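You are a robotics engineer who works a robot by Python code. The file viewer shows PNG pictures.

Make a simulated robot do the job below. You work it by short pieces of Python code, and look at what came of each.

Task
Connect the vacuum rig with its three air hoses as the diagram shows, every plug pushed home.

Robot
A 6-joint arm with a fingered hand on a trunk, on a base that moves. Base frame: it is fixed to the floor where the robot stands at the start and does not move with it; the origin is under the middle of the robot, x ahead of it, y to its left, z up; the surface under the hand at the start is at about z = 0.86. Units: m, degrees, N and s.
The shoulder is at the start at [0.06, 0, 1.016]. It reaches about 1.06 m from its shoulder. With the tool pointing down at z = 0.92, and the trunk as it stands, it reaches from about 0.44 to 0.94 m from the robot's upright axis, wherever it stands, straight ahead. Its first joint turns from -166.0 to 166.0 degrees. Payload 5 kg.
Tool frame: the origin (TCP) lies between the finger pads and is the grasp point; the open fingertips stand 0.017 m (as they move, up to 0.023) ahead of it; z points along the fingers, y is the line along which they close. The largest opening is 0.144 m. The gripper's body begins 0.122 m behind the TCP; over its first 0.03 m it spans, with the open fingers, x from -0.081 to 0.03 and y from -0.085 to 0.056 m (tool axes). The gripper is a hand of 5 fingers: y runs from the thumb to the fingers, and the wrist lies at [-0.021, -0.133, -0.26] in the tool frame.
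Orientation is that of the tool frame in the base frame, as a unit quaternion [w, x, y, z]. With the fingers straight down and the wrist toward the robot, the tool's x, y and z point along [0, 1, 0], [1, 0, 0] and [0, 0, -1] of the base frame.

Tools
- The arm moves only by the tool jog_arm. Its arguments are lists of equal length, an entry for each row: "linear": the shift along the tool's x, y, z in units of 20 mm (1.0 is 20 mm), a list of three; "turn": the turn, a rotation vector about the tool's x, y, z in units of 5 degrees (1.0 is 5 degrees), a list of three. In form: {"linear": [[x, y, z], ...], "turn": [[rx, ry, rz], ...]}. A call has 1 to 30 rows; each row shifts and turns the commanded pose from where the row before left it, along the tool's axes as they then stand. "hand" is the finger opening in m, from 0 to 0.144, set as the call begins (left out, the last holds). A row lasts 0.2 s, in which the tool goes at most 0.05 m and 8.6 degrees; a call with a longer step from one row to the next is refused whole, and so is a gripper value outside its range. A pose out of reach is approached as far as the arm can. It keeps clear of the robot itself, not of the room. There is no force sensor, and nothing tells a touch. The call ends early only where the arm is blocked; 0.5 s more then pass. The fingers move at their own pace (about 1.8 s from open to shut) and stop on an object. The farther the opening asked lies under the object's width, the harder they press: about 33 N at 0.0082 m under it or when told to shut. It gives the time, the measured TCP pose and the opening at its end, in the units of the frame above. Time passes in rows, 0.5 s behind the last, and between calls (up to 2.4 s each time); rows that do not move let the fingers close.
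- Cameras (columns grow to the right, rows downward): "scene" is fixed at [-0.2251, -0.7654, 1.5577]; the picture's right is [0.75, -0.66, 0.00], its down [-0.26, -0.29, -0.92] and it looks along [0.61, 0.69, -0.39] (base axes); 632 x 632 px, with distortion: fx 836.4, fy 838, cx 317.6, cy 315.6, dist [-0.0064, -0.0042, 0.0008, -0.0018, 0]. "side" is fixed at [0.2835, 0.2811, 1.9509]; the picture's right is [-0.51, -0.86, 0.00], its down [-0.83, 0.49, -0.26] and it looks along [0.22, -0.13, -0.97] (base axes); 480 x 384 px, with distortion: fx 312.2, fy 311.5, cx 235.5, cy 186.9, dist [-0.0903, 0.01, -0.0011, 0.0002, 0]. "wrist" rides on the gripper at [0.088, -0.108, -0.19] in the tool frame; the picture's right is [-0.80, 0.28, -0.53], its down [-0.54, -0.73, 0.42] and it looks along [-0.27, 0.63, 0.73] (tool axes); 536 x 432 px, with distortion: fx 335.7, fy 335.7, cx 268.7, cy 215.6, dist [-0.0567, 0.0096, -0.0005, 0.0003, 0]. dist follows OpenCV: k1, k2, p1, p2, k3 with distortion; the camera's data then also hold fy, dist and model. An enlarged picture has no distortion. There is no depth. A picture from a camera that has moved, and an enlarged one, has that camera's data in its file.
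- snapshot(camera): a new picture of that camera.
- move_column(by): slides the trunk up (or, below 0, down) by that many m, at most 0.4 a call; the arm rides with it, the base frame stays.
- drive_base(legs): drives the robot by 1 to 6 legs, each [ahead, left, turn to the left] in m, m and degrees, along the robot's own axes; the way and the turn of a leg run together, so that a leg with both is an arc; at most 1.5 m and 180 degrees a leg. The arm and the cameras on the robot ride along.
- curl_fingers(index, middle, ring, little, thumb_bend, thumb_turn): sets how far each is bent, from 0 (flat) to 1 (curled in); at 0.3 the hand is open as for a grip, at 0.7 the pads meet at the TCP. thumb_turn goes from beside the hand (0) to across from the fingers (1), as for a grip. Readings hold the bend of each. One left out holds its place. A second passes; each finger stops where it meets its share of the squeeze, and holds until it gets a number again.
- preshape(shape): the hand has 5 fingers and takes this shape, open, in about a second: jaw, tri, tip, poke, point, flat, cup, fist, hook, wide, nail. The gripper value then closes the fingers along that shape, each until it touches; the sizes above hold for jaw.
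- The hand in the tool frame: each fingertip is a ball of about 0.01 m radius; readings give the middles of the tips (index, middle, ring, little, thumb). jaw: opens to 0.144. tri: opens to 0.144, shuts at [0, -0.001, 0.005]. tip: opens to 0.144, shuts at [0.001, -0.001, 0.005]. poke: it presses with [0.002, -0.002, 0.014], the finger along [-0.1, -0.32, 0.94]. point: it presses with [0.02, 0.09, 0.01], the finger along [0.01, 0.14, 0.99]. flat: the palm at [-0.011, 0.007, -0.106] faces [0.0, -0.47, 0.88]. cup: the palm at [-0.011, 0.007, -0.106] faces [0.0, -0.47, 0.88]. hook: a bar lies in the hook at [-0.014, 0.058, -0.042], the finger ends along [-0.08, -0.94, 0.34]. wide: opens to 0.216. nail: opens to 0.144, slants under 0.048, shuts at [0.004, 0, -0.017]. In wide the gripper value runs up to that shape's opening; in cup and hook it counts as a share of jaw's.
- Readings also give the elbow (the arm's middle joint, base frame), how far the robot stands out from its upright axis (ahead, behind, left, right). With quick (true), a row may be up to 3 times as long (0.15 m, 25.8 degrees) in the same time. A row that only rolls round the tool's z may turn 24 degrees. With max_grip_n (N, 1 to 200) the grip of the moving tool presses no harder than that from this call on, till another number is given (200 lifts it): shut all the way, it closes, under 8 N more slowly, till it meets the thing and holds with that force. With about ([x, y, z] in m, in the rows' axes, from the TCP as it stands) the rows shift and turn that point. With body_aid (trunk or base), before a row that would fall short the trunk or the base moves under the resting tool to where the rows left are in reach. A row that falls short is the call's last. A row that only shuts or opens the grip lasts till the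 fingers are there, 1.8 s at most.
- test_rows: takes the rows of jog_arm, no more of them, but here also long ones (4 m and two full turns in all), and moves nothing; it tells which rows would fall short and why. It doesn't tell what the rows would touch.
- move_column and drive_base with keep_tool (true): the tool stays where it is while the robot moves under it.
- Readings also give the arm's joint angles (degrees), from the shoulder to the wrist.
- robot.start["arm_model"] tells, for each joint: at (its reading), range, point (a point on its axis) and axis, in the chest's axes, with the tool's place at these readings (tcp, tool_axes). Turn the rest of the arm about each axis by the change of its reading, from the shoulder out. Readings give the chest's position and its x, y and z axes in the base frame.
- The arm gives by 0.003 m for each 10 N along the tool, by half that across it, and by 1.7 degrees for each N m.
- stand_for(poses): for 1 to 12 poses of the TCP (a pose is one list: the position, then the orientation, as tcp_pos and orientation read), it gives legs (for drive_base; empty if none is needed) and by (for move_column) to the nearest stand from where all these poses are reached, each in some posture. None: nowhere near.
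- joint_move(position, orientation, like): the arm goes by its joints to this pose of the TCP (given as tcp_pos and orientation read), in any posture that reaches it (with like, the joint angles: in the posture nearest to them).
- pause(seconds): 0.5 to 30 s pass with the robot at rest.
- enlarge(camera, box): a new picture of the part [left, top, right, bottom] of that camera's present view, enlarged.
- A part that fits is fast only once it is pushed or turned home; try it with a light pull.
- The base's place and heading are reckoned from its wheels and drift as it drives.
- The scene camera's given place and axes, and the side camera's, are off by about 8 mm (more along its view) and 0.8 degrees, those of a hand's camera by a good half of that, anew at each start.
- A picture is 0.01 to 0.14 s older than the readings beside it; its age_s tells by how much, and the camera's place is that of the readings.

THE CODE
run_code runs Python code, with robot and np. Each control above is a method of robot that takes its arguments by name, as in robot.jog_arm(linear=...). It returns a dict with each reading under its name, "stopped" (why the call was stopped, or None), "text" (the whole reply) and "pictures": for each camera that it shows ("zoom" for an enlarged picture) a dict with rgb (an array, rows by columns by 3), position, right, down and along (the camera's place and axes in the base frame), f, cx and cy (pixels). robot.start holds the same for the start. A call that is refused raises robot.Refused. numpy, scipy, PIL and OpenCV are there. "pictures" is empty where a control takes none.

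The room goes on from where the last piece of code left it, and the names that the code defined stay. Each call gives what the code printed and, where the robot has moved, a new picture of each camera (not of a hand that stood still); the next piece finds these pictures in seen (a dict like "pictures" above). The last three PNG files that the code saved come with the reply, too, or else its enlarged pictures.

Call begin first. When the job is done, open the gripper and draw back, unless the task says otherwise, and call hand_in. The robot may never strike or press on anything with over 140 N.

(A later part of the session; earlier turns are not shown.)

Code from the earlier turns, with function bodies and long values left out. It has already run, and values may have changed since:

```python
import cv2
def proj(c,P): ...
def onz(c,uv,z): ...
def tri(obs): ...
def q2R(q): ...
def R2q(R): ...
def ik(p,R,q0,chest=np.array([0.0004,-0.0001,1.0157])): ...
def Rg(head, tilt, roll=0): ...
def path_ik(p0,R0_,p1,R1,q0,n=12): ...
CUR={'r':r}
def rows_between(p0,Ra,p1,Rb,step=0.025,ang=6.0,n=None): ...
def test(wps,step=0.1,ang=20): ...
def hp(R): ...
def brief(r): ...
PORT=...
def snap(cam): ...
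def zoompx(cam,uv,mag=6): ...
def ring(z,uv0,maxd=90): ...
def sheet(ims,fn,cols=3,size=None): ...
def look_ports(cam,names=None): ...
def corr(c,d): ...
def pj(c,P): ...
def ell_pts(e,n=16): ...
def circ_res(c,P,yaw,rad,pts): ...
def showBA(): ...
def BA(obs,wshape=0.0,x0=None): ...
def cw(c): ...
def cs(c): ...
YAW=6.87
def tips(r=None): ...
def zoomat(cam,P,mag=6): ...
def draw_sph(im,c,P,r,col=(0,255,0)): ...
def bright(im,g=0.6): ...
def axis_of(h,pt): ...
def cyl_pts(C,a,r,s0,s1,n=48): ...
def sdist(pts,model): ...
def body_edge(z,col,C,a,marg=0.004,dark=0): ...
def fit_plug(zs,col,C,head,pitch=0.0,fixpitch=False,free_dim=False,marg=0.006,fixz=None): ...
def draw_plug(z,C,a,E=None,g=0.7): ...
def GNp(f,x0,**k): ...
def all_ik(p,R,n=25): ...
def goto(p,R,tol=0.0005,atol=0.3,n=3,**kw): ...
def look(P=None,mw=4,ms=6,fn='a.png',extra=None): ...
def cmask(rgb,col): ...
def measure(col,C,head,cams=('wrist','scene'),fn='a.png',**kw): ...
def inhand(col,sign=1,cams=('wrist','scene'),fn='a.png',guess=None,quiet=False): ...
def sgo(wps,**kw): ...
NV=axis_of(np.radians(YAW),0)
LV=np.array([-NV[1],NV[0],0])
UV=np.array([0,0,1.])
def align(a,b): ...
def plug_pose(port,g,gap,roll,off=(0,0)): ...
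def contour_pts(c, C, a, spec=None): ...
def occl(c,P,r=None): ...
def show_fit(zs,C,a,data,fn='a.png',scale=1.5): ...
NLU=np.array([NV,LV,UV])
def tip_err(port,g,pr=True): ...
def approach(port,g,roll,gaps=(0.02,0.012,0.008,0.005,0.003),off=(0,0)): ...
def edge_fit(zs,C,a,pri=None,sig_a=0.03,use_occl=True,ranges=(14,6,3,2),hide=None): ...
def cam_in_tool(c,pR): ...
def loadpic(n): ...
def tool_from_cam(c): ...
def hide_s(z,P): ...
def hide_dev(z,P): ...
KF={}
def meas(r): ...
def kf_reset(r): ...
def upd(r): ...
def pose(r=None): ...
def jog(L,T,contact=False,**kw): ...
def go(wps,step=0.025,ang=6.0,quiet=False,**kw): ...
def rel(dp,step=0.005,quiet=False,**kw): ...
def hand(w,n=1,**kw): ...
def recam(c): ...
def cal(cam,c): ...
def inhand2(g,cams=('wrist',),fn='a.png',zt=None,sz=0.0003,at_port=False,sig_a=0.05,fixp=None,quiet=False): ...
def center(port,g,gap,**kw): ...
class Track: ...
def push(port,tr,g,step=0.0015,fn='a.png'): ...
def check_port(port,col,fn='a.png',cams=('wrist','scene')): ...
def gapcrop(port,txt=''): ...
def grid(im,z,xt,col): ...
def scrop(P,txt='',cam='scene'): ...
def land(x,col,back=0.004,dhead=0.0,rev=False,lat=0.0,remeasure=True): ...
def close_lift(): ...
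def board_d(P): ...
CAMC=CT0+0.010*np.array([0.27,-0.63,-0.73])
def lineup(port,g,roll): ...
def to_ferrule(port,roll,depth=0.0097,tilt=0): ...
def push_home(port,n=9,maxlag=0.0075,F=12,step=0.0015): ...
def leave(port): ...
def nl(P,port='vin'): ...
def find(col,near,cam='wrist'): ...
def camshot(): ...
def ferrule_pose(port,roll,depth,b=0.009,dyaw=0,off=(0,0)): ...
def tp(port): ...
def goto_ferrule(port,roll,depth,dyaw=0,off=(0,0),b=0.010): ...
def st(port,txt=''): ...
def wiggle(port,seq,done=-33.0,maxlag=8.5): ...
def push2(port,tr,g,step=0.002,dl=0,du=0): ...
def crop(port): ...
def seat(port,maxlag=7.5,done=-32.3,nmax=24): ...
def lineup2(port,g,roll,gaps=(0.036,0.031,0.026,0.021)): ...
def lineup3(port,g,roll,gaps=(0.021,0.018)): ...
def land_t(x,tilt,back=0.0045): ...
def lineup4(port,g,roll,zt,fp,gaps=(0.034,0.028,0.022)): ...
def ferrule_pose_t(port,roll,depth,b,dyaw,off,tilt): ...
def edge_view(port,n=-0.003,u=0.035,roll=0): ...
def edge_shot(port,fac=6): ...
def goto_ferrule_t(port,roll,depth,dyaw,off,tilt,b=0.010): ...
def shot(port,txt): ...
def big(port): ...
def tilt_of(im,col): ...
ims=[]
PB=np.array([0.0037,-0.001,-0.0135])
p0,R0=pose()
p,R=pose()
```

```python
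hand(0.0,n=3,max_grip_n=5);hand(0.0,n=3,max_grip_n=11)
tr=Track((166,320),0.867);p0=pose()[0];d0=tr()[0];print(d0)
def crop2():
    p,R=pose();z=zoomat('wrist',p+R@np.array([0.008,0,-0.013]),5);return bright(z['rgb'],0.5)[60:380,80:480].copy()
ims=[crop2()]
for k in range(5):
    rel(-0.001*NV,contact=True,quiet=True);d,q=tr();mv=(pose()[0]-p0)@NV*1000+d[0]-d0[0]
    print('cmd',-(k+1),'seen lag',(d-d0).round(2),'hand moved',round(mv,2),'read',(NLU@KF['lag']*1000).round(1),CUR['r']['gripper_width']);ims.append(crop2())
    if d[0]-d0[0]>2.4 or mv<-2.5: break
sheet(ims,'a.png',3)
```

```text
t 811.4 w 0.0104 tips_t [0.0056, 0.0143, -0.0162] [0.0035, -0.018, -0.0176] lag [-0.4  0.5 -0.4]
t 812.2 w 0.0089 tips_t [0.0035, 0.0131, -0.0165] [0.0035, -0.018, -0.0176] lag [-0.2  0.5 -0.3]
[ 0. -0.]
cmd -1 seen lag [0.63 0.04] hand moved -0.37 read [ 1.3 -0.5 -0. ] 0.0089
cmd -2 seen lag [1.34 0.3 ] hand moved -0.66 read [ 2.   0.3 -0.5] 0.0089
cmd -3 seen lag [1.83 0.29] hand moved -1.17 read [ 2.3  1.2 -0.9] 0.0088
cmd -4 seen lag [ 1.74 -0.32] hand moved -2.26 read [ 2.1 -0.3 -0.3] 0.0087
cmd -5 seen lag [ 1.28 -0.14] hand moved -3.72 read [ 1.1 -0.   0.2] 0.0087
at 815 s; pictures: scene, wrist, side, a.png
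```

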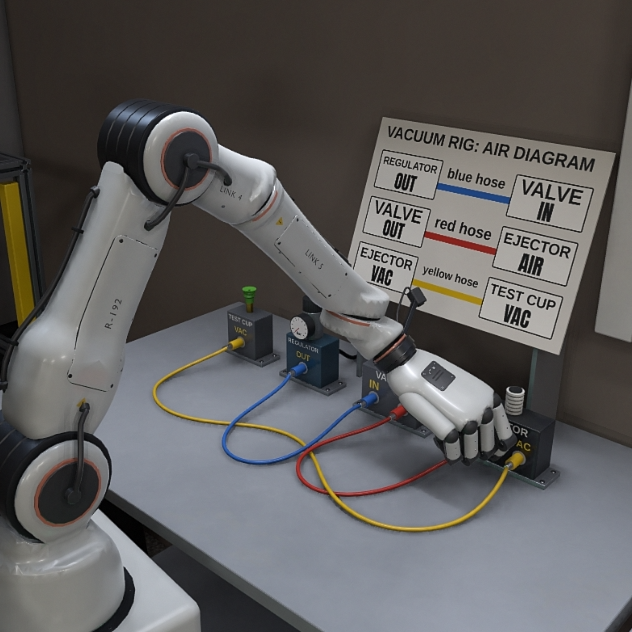

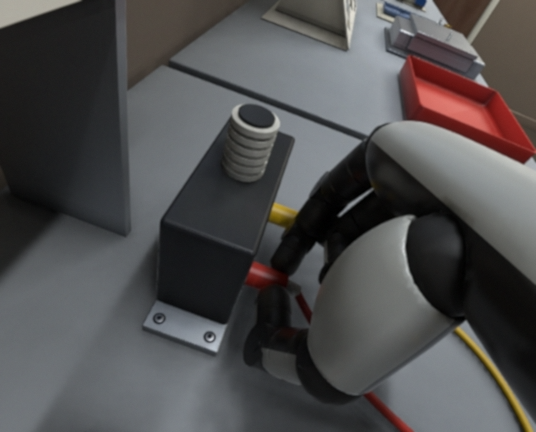

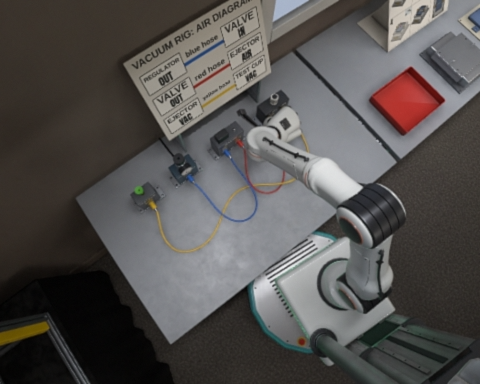

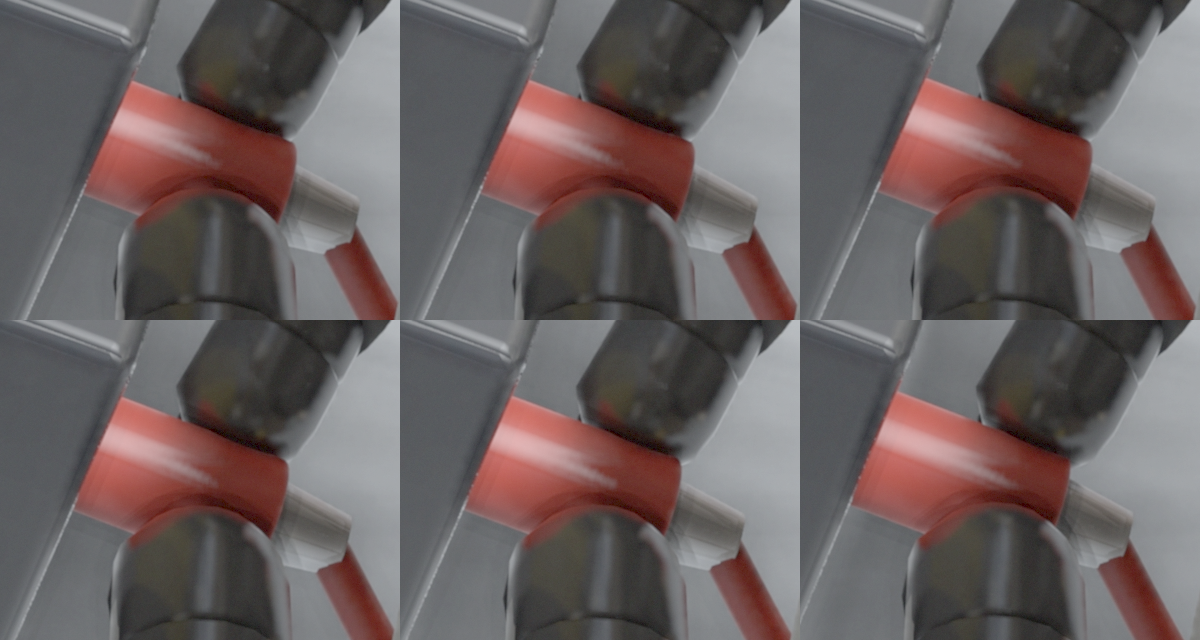

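```python
rel(0.001*NV,contact=True,quiet=True)
hand(0.026,n=3,max_grip_n=5)
p,R=pose();rel(-0.006*NV,quiet=True,step=0.004);rel(-0.025*R[:,2]-0.005*NV,step=0.006,quiet=True);rel(-0.03*NV+0.035*UV,step=0.01,quiet=True)
sgo([(PORT['vin']-0.11*NV+0.07*UV,Rg(YAW,19.5))],step=0.02,quiet=True)
goto_ferrule_t('reg',-4,0.014,-4,(-0.0006,0.0003),19.5,b=0.0105)
hand(0.0,n=4,max_grip_n=8);hand(0.0,n=2,max_grip_n=12)
ims=[]
for d in [(0,0,0),(0,-1.2,1.0),(0,-0.6,0.6),(0,1.8,-1.6),(0,1.2,-1.0),(0,0.6,-0.6),(0,-1.8,1.6)]:
    rel(NLU.T@np.array(d)/1000,contact=True,quiet=True);lg,bn=st('reg',str(d));im=big('reg');print('   tilt',np.round(tilt_of(im,'b'),2));cv2.putText(im,str(lg.round(1)),(5,20),0,0.6,(0,255,0),2);ims.append(im)
sheet(ims,'a.png',4)
```

```text
t 816.6 w 0.0262 tips_t [0.0028, 0.0239, -0.0156] [0.0024, -0.0247, -0.018] lag [-0.3 -0.4 -0.3]
t 823.9 w 0.0262 tips_t [0.0028, 0.0239, -0.0156] [0.0024, -0.0247, -0.018] lag [-0.   0.   0.2]
cam n -6.0
t 833.0 w 0.0029 tips_t [0.0053, 0.0083, -0.0157] [0.0028, -0.0163, -0.0177] lag [-0.5  0.1 -0.4]
t 834.1 w 0.0026 tips_t [0.0053, 0.0083, -0.0157] [0.0032, -0.0149, -0.0178] lag [-0.6  0.1 -0. ]
(0, 0, 0) lag [-0.6  0.2  0. ] pinch n -36.4 tips [[-35.4, -9.8, 0.9], [-36.4, 13.5, 0.6]] w 0.0026
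   tilt [-2.82  1.31]
(0, -1.2, 1.0) lag [-0.6  0.9 -0.6] pinch n -36.5 tips [[-35.4, -10.3, 1.3], [-36.5, 14.5, 1.3]] w 0.0026
   tilt [-3.41  1.27]
(0, -0.6, 0.6) lag [-0.8  1.3 -1. ] pinch n -36.7 tips [[-35.6, -10.5, 1.5], [-36.7, 14.3, 1.5]] w 0.0027
   tilt [-3.67  1.35]
(0, 1.8, -1.6) lag [-0.9 -0.1  0.4] pinch n -36.8 tips [[-35.7, -10.1, 1.3], [-36.9, 14.0, 1.0]] w 0.0027
   tilt [-3.62  1.34]
(0, 1.2, -1.0) lag [-0.7 -0.1  1.5] pinch n -36.6 tips [[-35.5, -9.0, 1.4], [-35.4, 13.3, 1.5]] w 0.0027
   tilt [-1.89  1.24]
(0, 0.6, -0.6) lag [0.4 0.5 0.9] pinch n -35.5 tips [[-34.4, -7.8, 0.2], [-34.3, 14.5, 0.3]] w 0.0026
   tilt [0.09 1.37]
(0, -1.8, 1.6) lag [0.1 0.9 0.9] pinch n -35.8 tips [[-34.7, -9.2, 1.9], [-34.6, 13.1, 1.9]] w 0.0024
   tilt [-1.99  1.32]
at 837 s; pictures: scene, wrist, side, a.png
```

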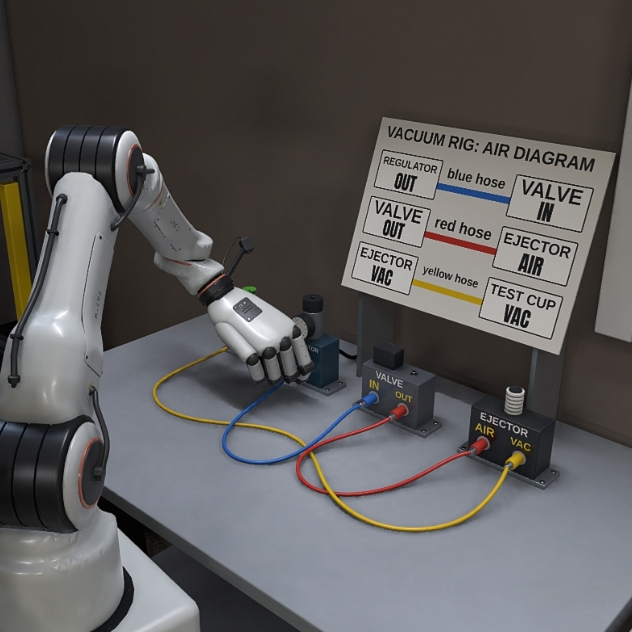

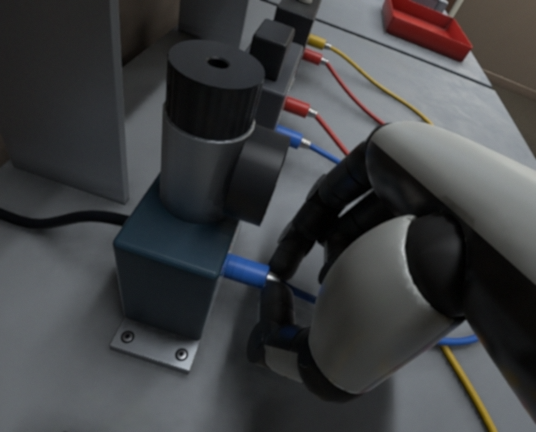

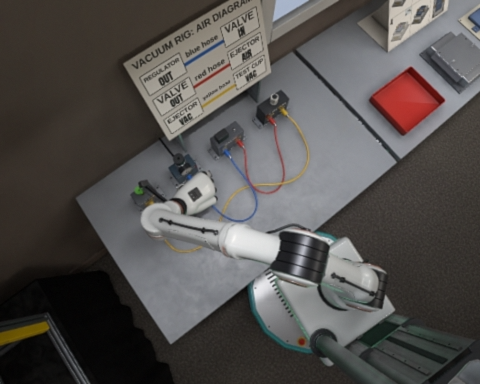

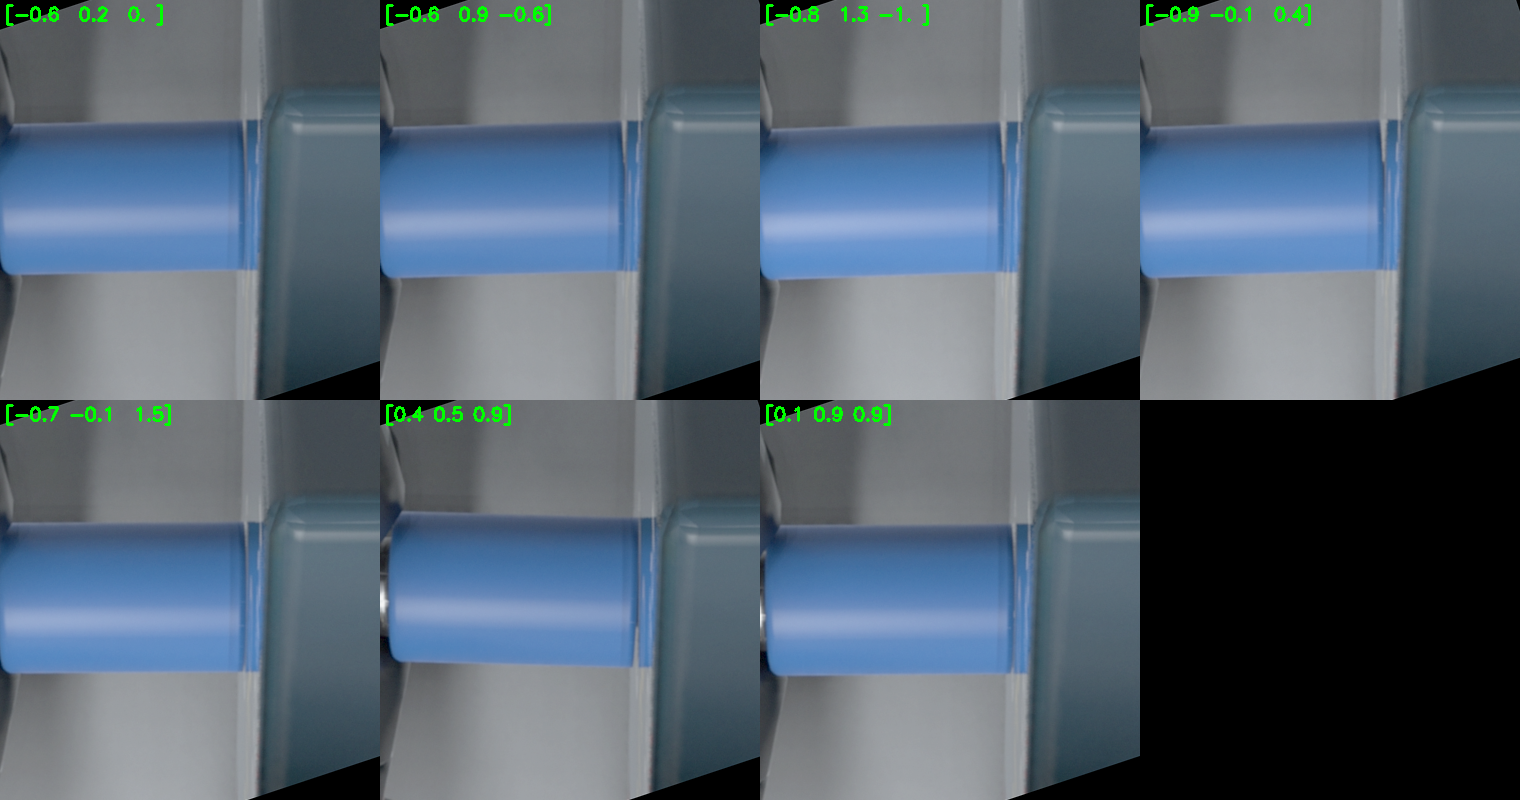

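```python
for k in range(3):
    rel(0.001*NV,contact=True,quiet=True);lg,bn=st('reg')
ims=[shot('reg','loaded %.1f'%lg[0])]
def leave2(port):
    lg=KF['lag']@NV
    rel(min(0,lg+0.0008)*NV,contact=True,quiet=True)
    hand(0.03,n=3,max_grip_n=5)
    rel(-0.003*NV,quiet=True)
leave2('reg');ims.append(shot('reg','released'))
p,R=pose();rel(-0.03*R[:,2],step=0.006,quiet=True);rel(-0.03*NV+0.03*UV,step=0.008,quiet=True)
sgo((PORT['reg']-0.14*NV+0.08*UV+0.0*LV,Rg(YAW,20)),step=0.015,quiet=True)
zs=check_port('reg','b',fn='b.png')
sgo(edge_view('cup',roll=10),step=0.015,quiet=True);ims.append(shot('cup','rest'))
sheet(ims,'a.png',3)
```

```text
lag [-0.6  0.4  1.3] pinch n -35.5 tips [[-34.4, -9.7, 2.2], [-35.4, 13.9, 2.3]] w 0.0024
 lag [-1.5 -0.1  0.7] pinch n -35.3 tips [[-34.3, -10.2, 1.7], [-35.3, 13.4, 1.7]] w 0.0026
 lag [-1.4 -1.   0.4] pinch n -34.2 tips [[-33.2, -11.0, 1.3], [-34.2, 12.5, 1.4]] w 0.0027
t 840.2 w 0.0311 tips_t [0.0031, 0.0262, -0.0153] [0.0033, -0.0259, -0.0184] lag [ 0.2 -0.2  1.1]
reg front face n,l,u mm [-1.   0.2  0.5] [ 7.5 -2.5] [160, 102]
at 848 s; pictures: scene, wrist, side, b.png, a.png
```

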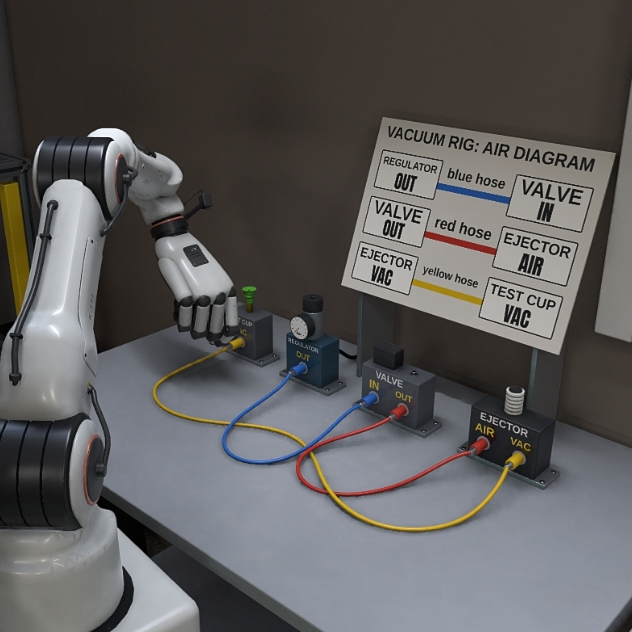

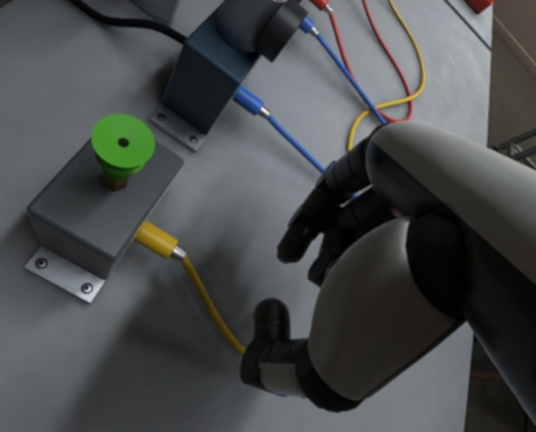

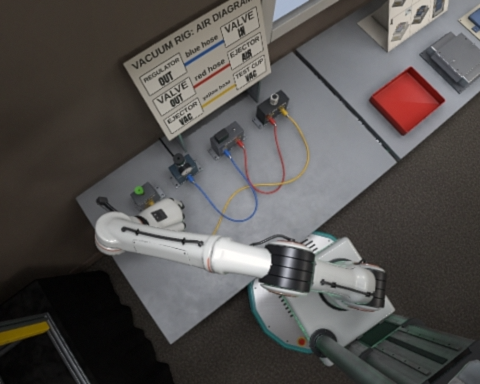

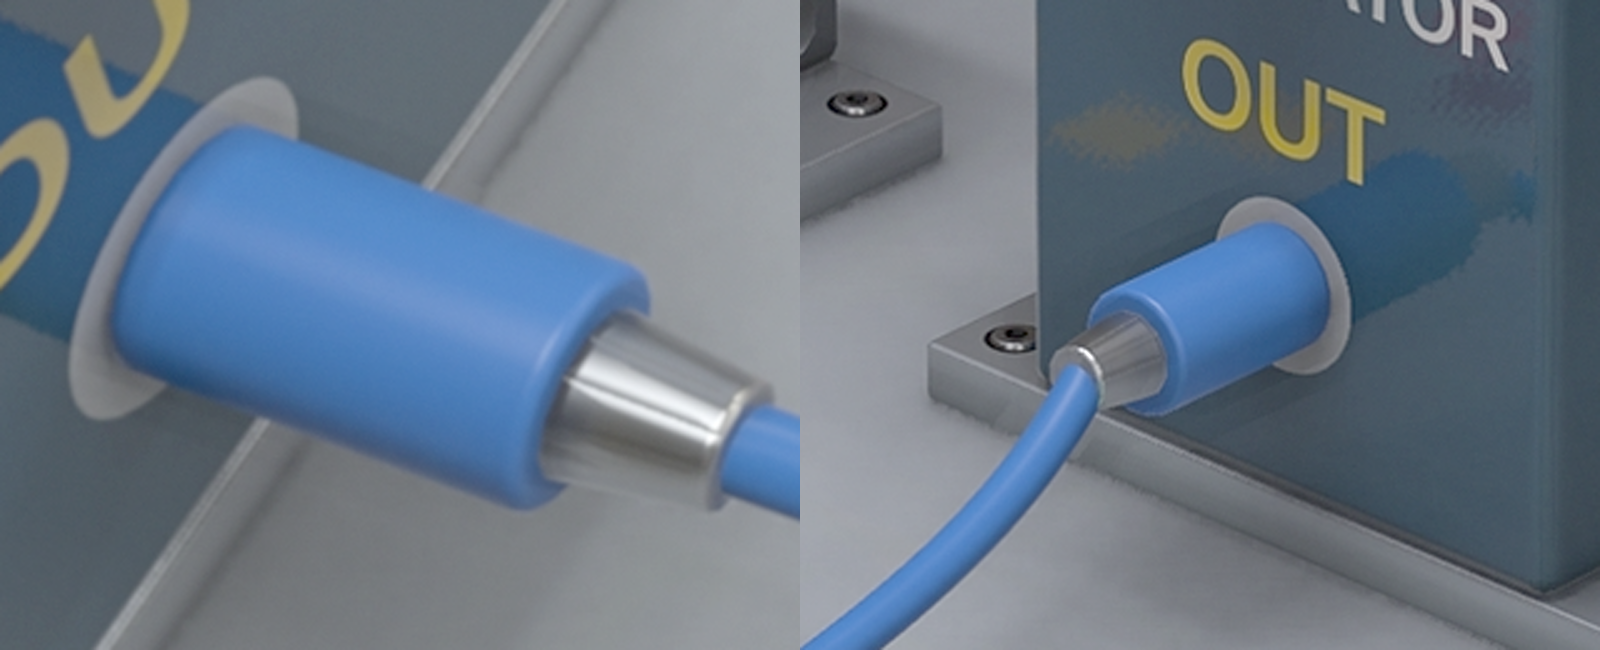

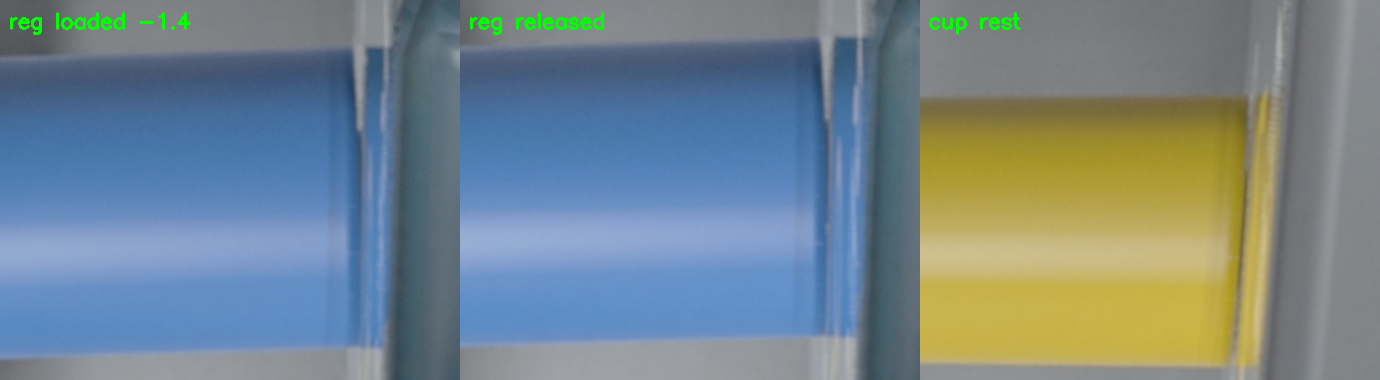

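```python
sgo([(PORT['reg']-0.12*NV+0.07*UV,Rg(YAW,15))],step=0.02,quiet=True)
goto_ferrule_t('vin',-7,0.0136,-4,(-0.0008,0.0),19.5,b=0.0105)
ims=[shot('vin','open')]
hand(0.0,n=4,max_grip_n=8);hand(0.0,n=2,max_grip_n=12)
for k in range(10):
    rel((0.0015 if k<4 else 0.001)*NV,contact=True,quiet=True);lg,bn=st('vin')
    if k>=2: ims.append(shot('vin','push %.1f'%lg[0]))
    if lg[0]<-7.6 or np.abs(lg[1:]).max()>3 or CUR['r']['gripper_width']>0.007: break
sheet(ims,'a.png',4)
```

```text
t 851.8 w 0.0252 tips_t [0.0026, 0.0235, -0.0157] [0.0023, -0.0241, -0.0177] lag [ 0.4  0.1 -0.7]
cam n -5.7
t 860.8 w 0.0023 tips_t [0.0043, 0.0088, -0.0156] [0.0031, -0.016, -0.018] lag [0.2 0.1 0.5]
t 861.4 w 0.0018 tips_t [0.0043, 0.0088, -0.0156] [0.0031, -0.016, -0.018] lag [ 0.1 -0.   0.5]
 lag [-1.2  0.2 -0.4] pinch n -35.5 tips [[-35.4, -10.6, 0.6], [-35.3, 13.8, -0.8]] w 0.0018
 lag [-1.7 -0.3 -0.7] pinch n -34.6 tips [[-34.5, -11.0, 0.3], [-36.2, 13.3, -0.3]] w 0.0018
 lag [-2.4 -0.3 -0.2] pinch n -33.8 tips [[-33.7, -11.1, 0.8], [-35.3, 13.2, 0.2]] w 0.0018
 lag [-4.1 -0.2  0.9] pinch n -34.0 tips [[-33.9, -11.0, 1.9], [-35.5, 13.3, 1.3]] w 0.0017
 lag [-4.  -0.3 -0.8] pinch n -32.8 tips [[-32.7, -11.0, 0.2], [-34.5, 13.4, -1.2]] w 0.0021
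 lag [-4.6 -0.3 -0.7] pinch n -32.4 tips [[-32.3, -11.0, 0.3], [-34.1, 13.4, -1.1]] w 0.0021
 lag [-5.4  0.2  0.5] pinch n -32.3 tips [[-32.2, -10.5, 1.4], [-34.0, 13.9, 0.0]] w 0.0019
 lag [-6.   0.   0.4] pinch n -31.9 tips [[-31.8, -10.7, 1.4], [-34.2, 12.6, -1.0]] w 0.0024
 lag [-6.9  0.   0.1] pinch n -31.8 tips [[-30.3, -10.6, 0.9], [-34.1, 12.6, -1.3]] w 0.0028
 lag [-8.1  0.4 -0.1] pinch n -32.0 tips [[-31.5, -11.9, 1.7], [-34.4, 13.0, -1.5]] w 0.0028
at 866 s; pictures: scene, wrist, side, a.png
```

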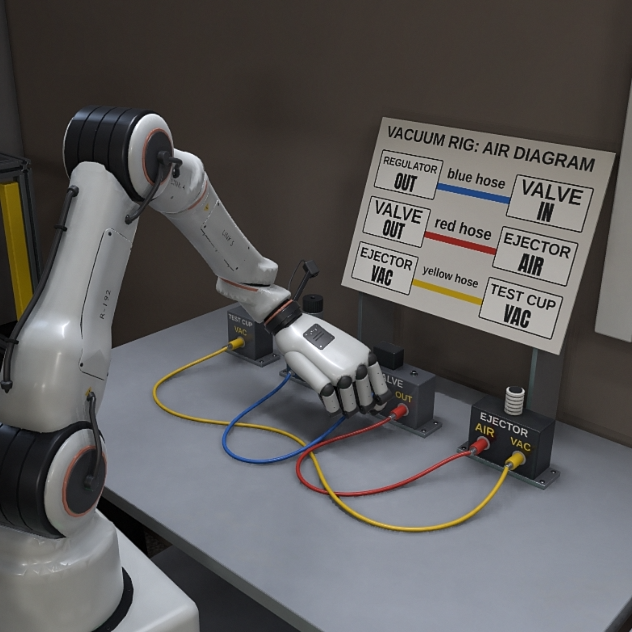

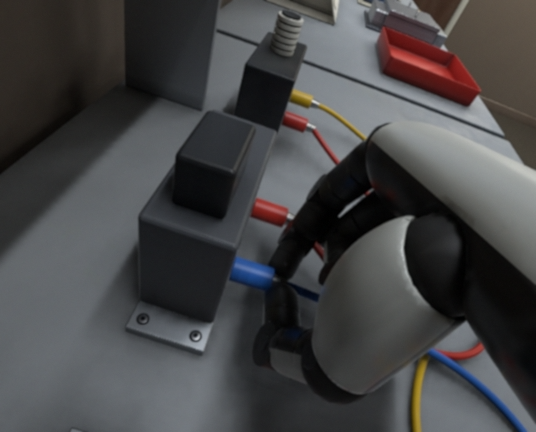

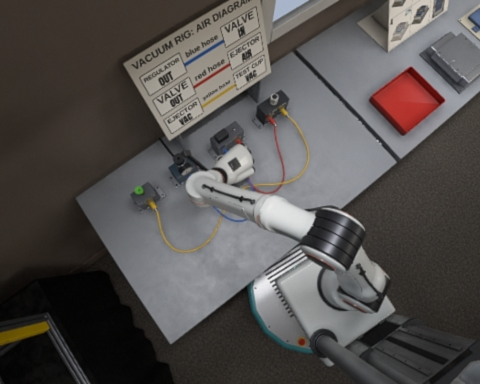

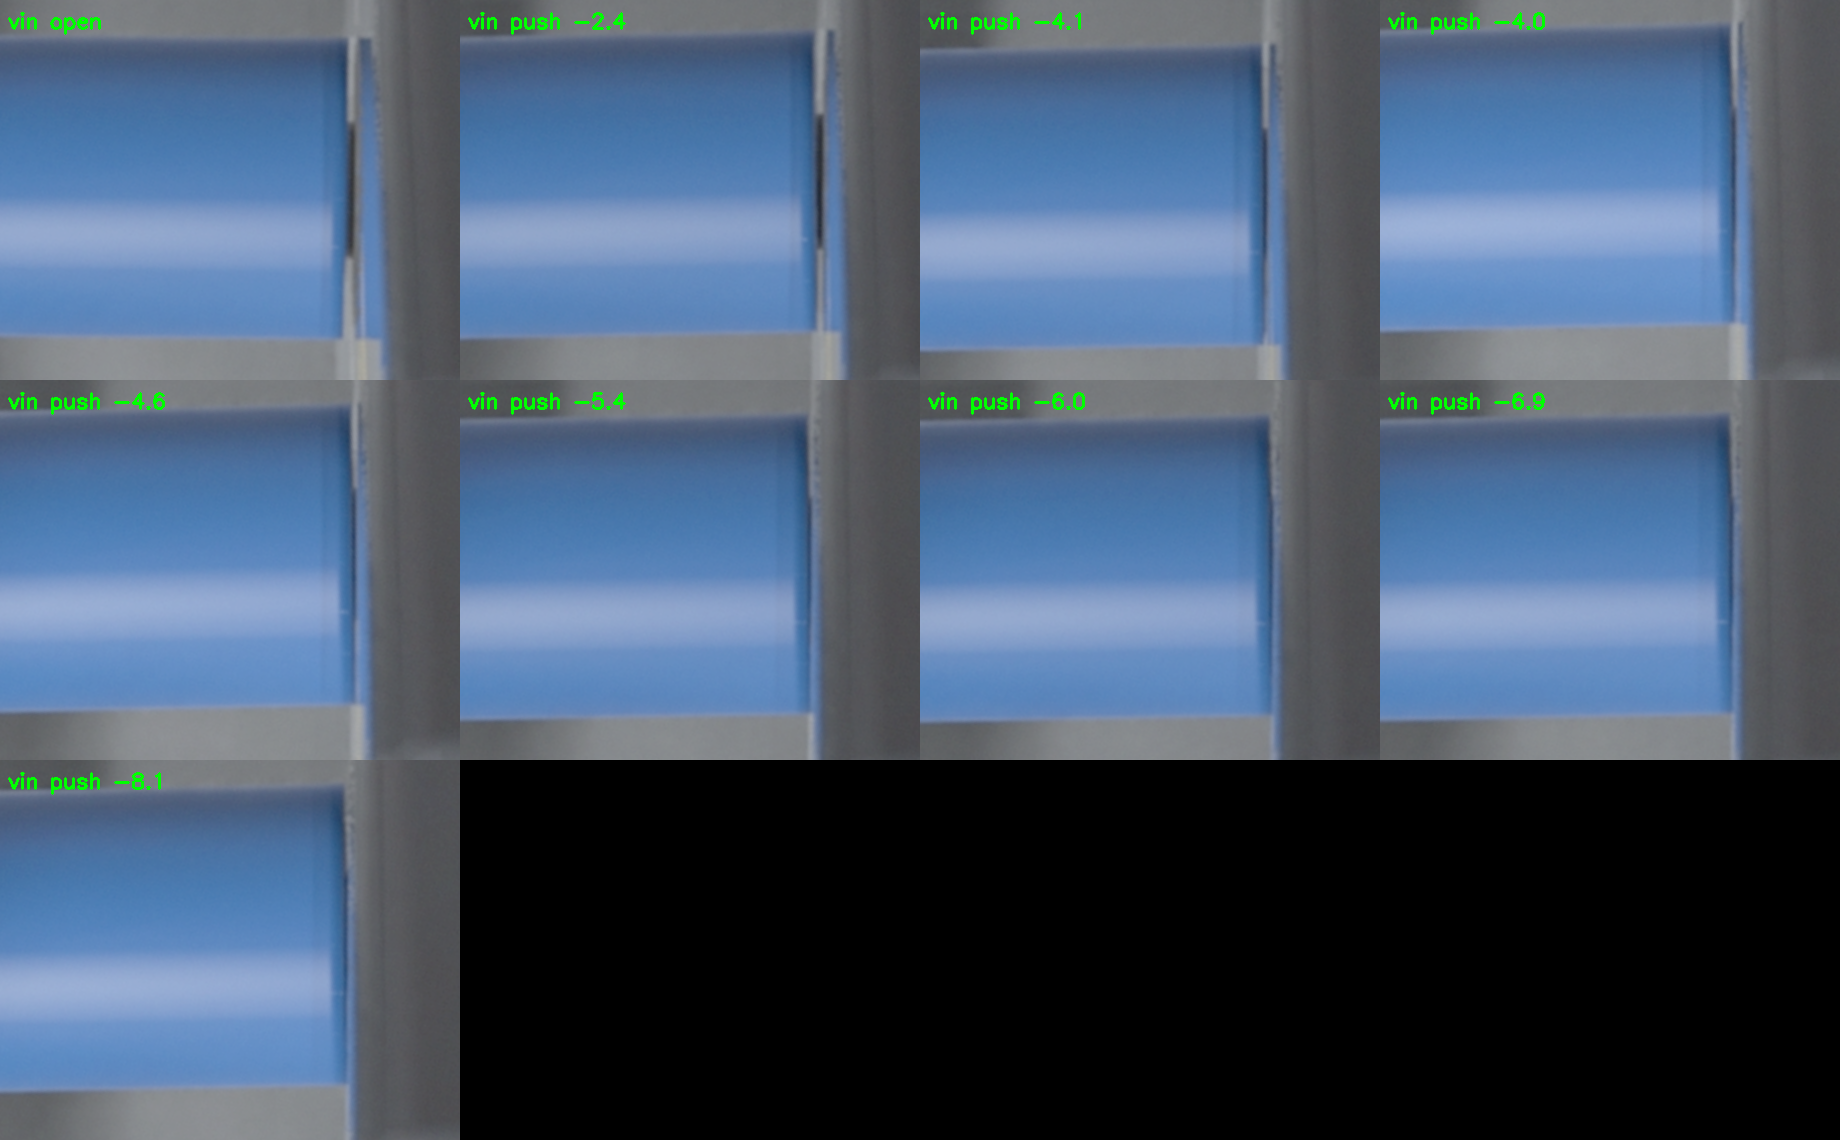

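```python
ims=[]
for k in range(4):
    lgn=KF['lag']@NV;rel(-min(0.002,max(0,-lgn-0.0008))*NV,contact=True,quiet=True);lg,bn=st('vin');ims.append(shot('vin','unload %.1f'%lg[0]))
hand(0.026,n=3,max_grip_n=5);ims.append(shot('vin','open'))
rel(-0.004*NV,quiet=True);ims.append(shot('vin','back'))
sheet(ims,'a.png',3)
```

```text
lag [-6.3 -0.4 -0.4] pinch n -32.2 tips [[-31.6, -12.8, 0.1], [-34.6, 12.2, -1.8]] w 0.0026
 lag [-4.6 -0.3 -0.3] pinch n -32.5 tips [[-31.8, -12.7, 0.3], [-34.8, 12.3, -1.6]] w 0.0028
 lag [-2.8  0.2  0.5] pinch n -32.7 tips [[-32.0, -12.3, 1.1], [-35.3, 13.4, -0.3]] w 0.0023
 lag [-1.1  0.3  0.6] pinch n -33.0 tips [[-32.3, -12.2, 1.2], [-35.6, 13.5, -0.2]] w 0.0022
t 869.1 w 0.0266 tips_t [0.0027, 0.0243, -0.0163] [0.0028, -0.0235, -0.0176] lag [-1.2  1.6  0.4]
at 870 s; pictures: scene, wrist, side, a.png
```

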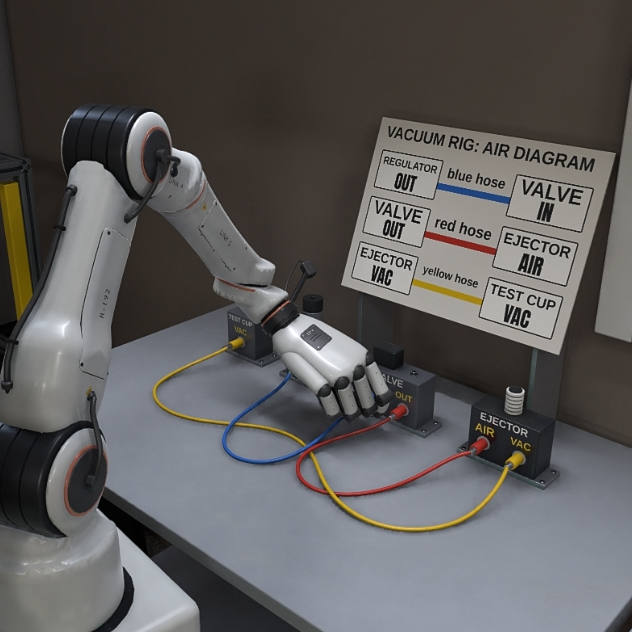

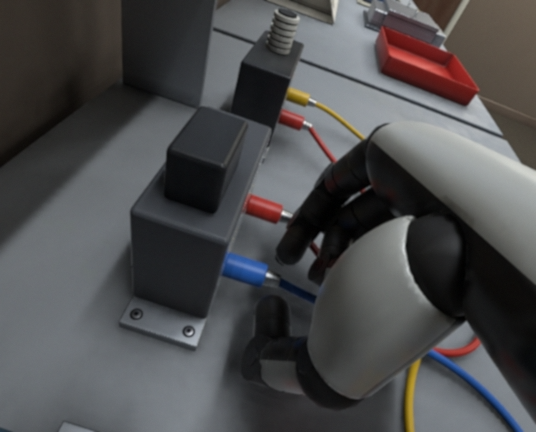

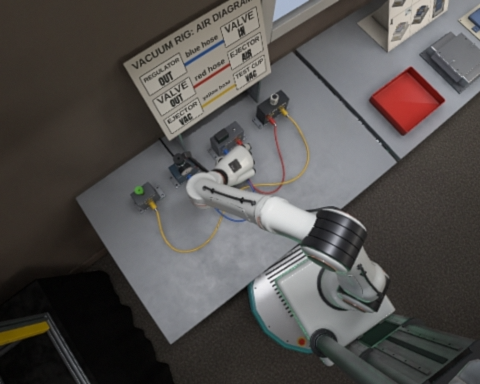

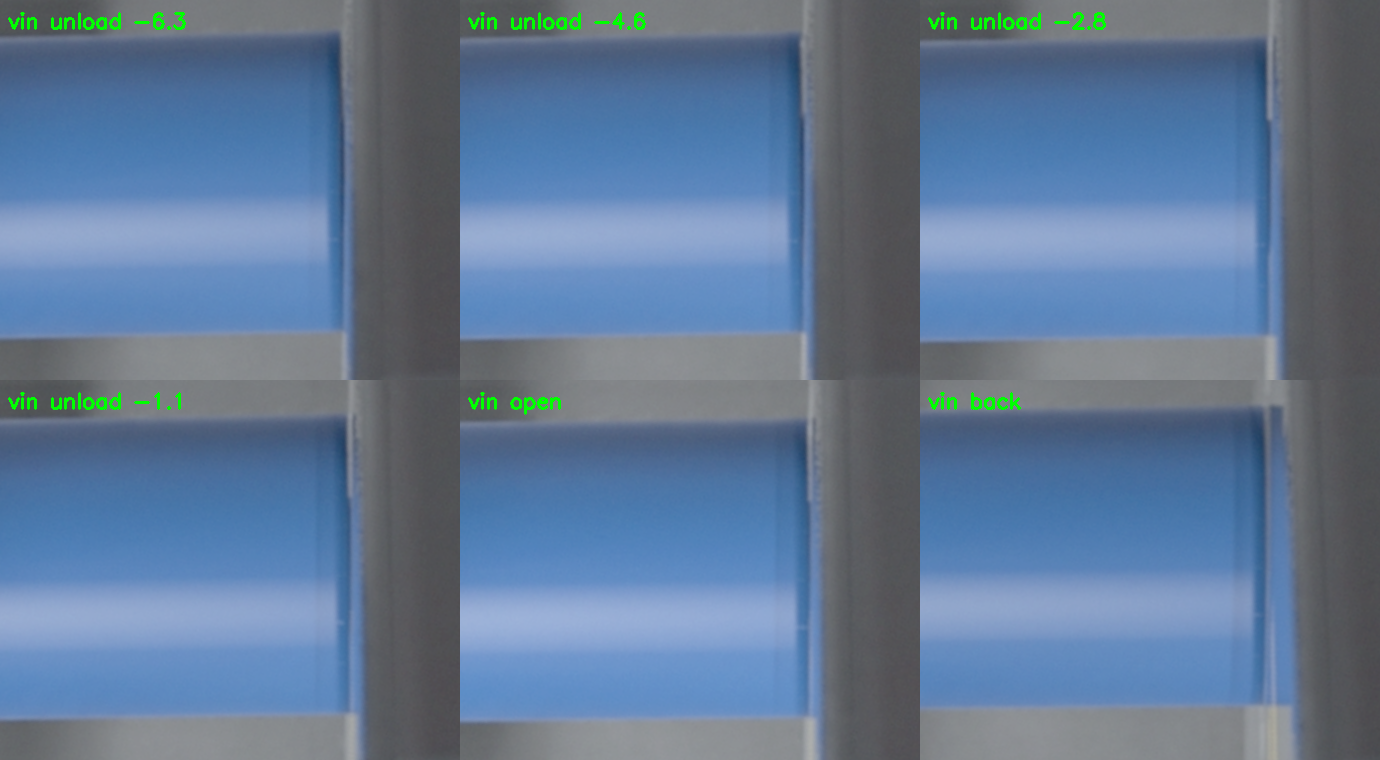

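```python
def lift_off():
    p,R=pose();rel(-0.03*R[:,2],step=0.006,quiet=True);rel(-0.025*NV+0.025*UV,step=0.008,quiet=True)
def firm(port,roll,dyaw=-4,off=(-0.0008,-0.0003),tilt=19.5,maxlag=7.3):
    goto_ferrule_t(port,roll,0.0136,dyaw,off,tilt,b=0.0095)
    ims=[shot(port,'open')]
    hand(0.0,n=4,max_grip_n=8);hand(0.0,n=2,max_grip_n=12)
    for k in range(11):
        rel((0.0015 if k<4 else 0.001)*NV,contact=True,quiet=True);lg,bn=st(port)
        if k>=2 and k%2==0: ims.append(shot(port,'push %.1f'%lg[0]))
        if lg[0]<-maxlag or np.abs(lg[1:]).max()>3 or CUR['r']['gripper_width']>0.007: break
    ims.append(shot(port,'push %.1f'%lg[0]))
    for k in range(3):
        lgn=KF['lag']@NV;rel(-min(0.003,max(0,-lgn-0.0012))*NV,contact=True,quiet=True)
    hand(0.026,n=3,max_grip_n=5);rel(-0.004*NV,quiet=True);ims.append(shot(port,'released'))
    sheet(ims,'a.png',4)
lift_off()
firm('vout',-4)
```

```text
t 873.0 w 0.0266 tips_t [0.0027, 0.0243, -0.0163] [0.0028, -0.0235, -0.0176] lag [ 0.3 -0.1  0.4]
cam n -5.4
t 880.2 w 0.0029 tips_t [0.0051, 0.0103, -0.0155] [0.0029, -0.0142, -0.0174] lag [-0.6  0.5 -1.2]
t 880.8 w 0.0028 tips_t [0.0051, 0.0103, -0.0155] [0.0029, -0.0142, -0.0174] lag [-0.7  0.5 -1.4]
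 lag [-1.6  0.6 -1.5] pinch n -35.5 tips [[-34.7, -11.4, -0.4], [-35.7, 13.2, -1.0]] w 0.0028
 lag [-2.9  0.1 -1.4] pinch n -35.3 tips [[-34.5, -11.9, -0.3], [-35.5, 12.7, -0.9]] w 0.0029
 lag [-3.9  0.1 -1.6] pinch n -34.8 tips [[-34.0, -11.9, -0.4], [-35.3, 12.7, -0.9]] w 0.0029
 lag [-4.9 -0.3 -1.2] pinch n -34.2 tips [[-33.4, -12.3, -0.1], [-35.7, 11.6, 0.3]] w 0.0031
 lag [-5.2  0.8 -2. ] pinch n -33.6 tips [[-32.8, -11.2, -0.9], [-35.0, 12.7, -0.6]] w 0.0034
 lag [-6.1  0.9 -2. ] pinch n -33.4 tips [[-32.6, -11.1, -0.9], [-35.0, 13.6, -0.7]] w 0.0034
 lag [-6.1  0.5 -0.7] pinch n -32.4 tips [[-31.6, -11.5, 0.4], [-35.2, 13.9, 0.5]] w 0.0035
 lag [-6.6  0.4 -0.7] pinch n -32.0 tips [[-31.1, -11.6, 0.4], [-34.7, 13.8, 0.5]] w 0.0036
 lag [-7.3 -0.1 -2.4] pinch n -31.6 tips [[-30.8, -12.0, -1.3], [-34.3, 13.3, -1.2]] w 0.0036
 lag [-8.7 -0.2 -1.5] pinch n -32.0 tips [[-31.2, -12.1, -0.4], [-34.9, 12.5, -0.7]] w 0.0036
t 887.8 w 0.0248 tips_t [0.0032, 0.0232, -0.0159] [0.0034, -0.0241, -0.0181] lag [-1.1 -3.5 -1.2]
at 888 s; pictures: scene, wrist, side, a.png
```

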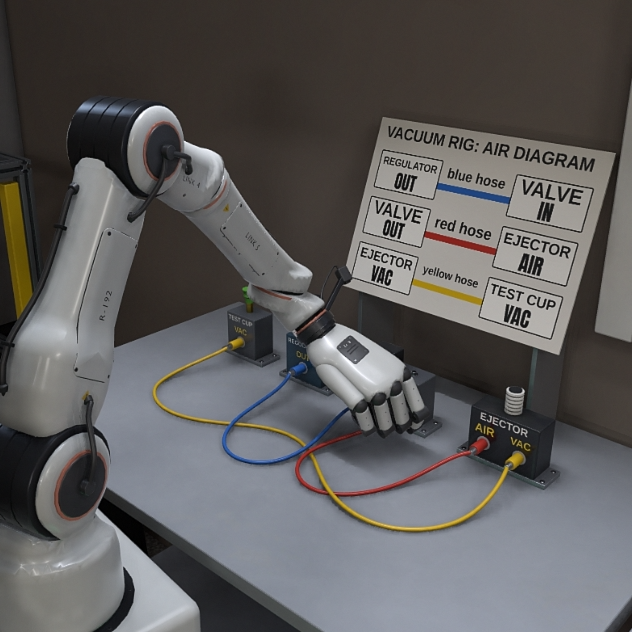

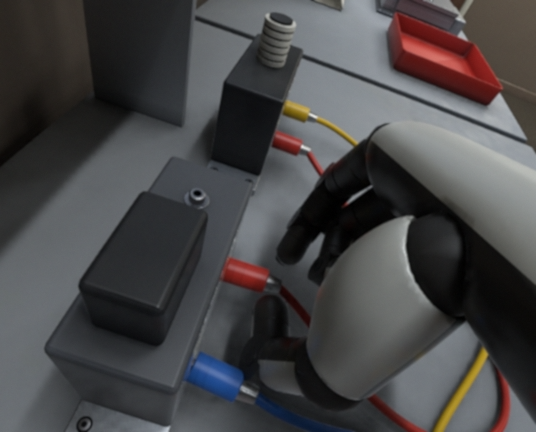

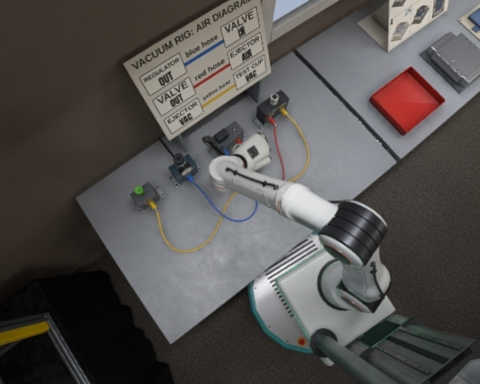

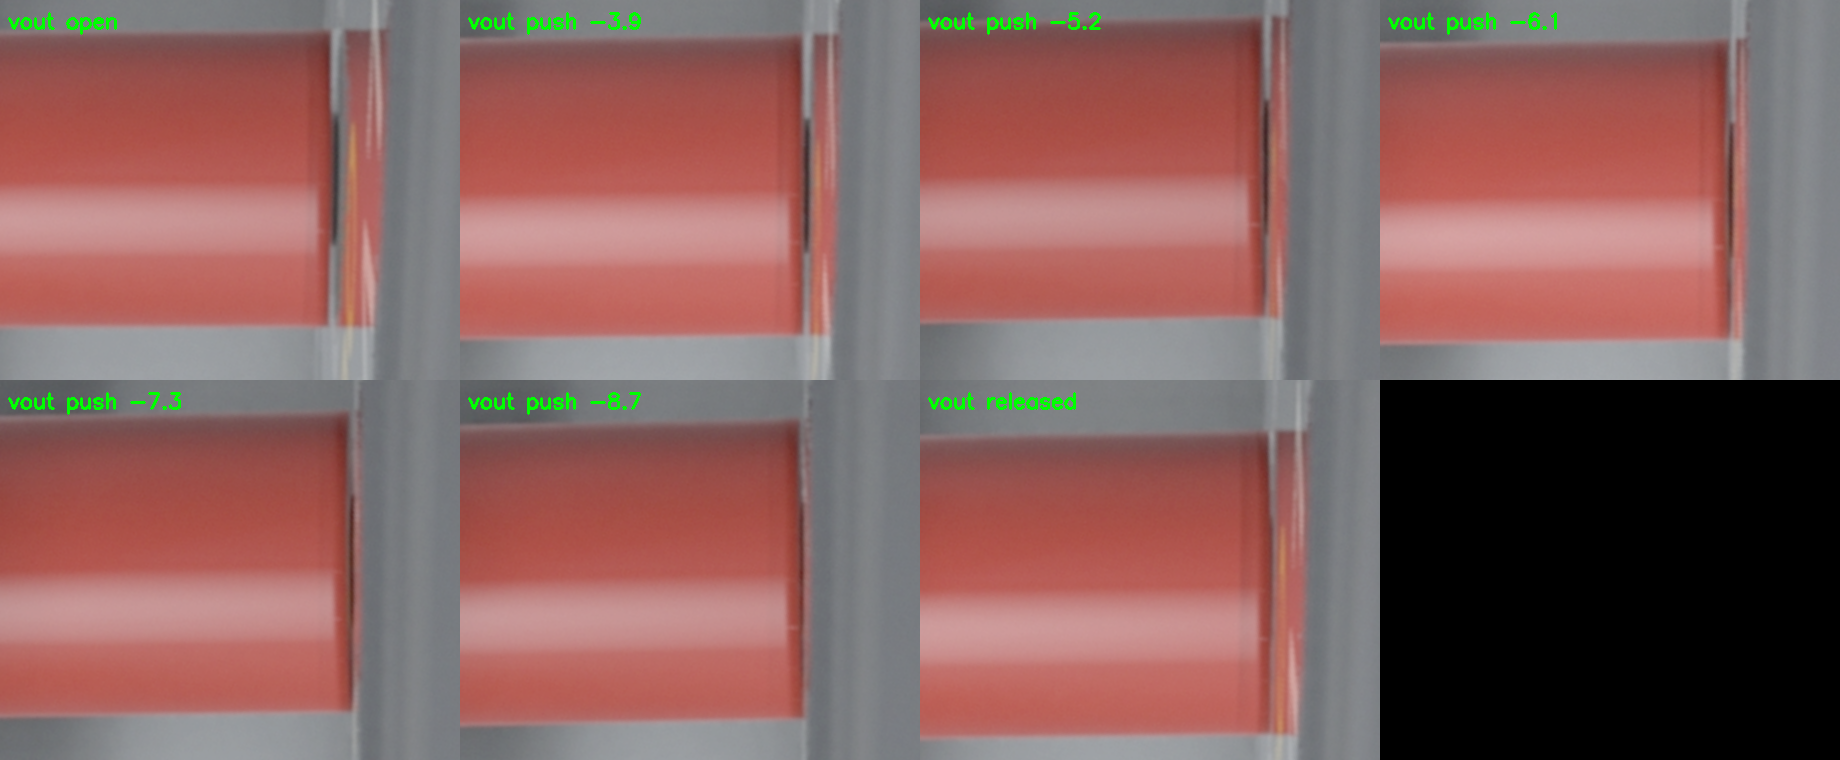

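```python
hand(0.014,n=3,max_grip_n=5);st('vout')
p,R=pose()
for k in range(3): rel(-0.005*R[:,2]-0.001*NV,contact=True,quiet=True);print((NLU@KF['lag']*1000).round(1))
rel(-0.02*R[:,2],step=0.006,quiet=True);rel(-0.025*NV+0.025*UV,step=0.008,quiet=True)
sgo(edge_view('vin'),step=0.015,quiet=True)
sheet([shot('vin','rest'),shot('vout','rest')],'a.png',2)
```

```text
t 890.0 w 0.0131 tips_t [0.0038, 0.017, -0.0159] [0.0027, -0.0177, -0.0179] lag [-0.7  1.7 -1.5]
 lag [-0.5  1.7 -1.5] pinch n -35.5 tips [[-36.5, -18.1, -0.2], [-35.8, 16.7, -0.9]] w 0.0131
[-0.6  2.2 -0.5]
[ 0.1  1.8 -1.6]
[-0.4  2.  -0.5]
at 897 s; pictures: scene, wrist, side, a.png
```

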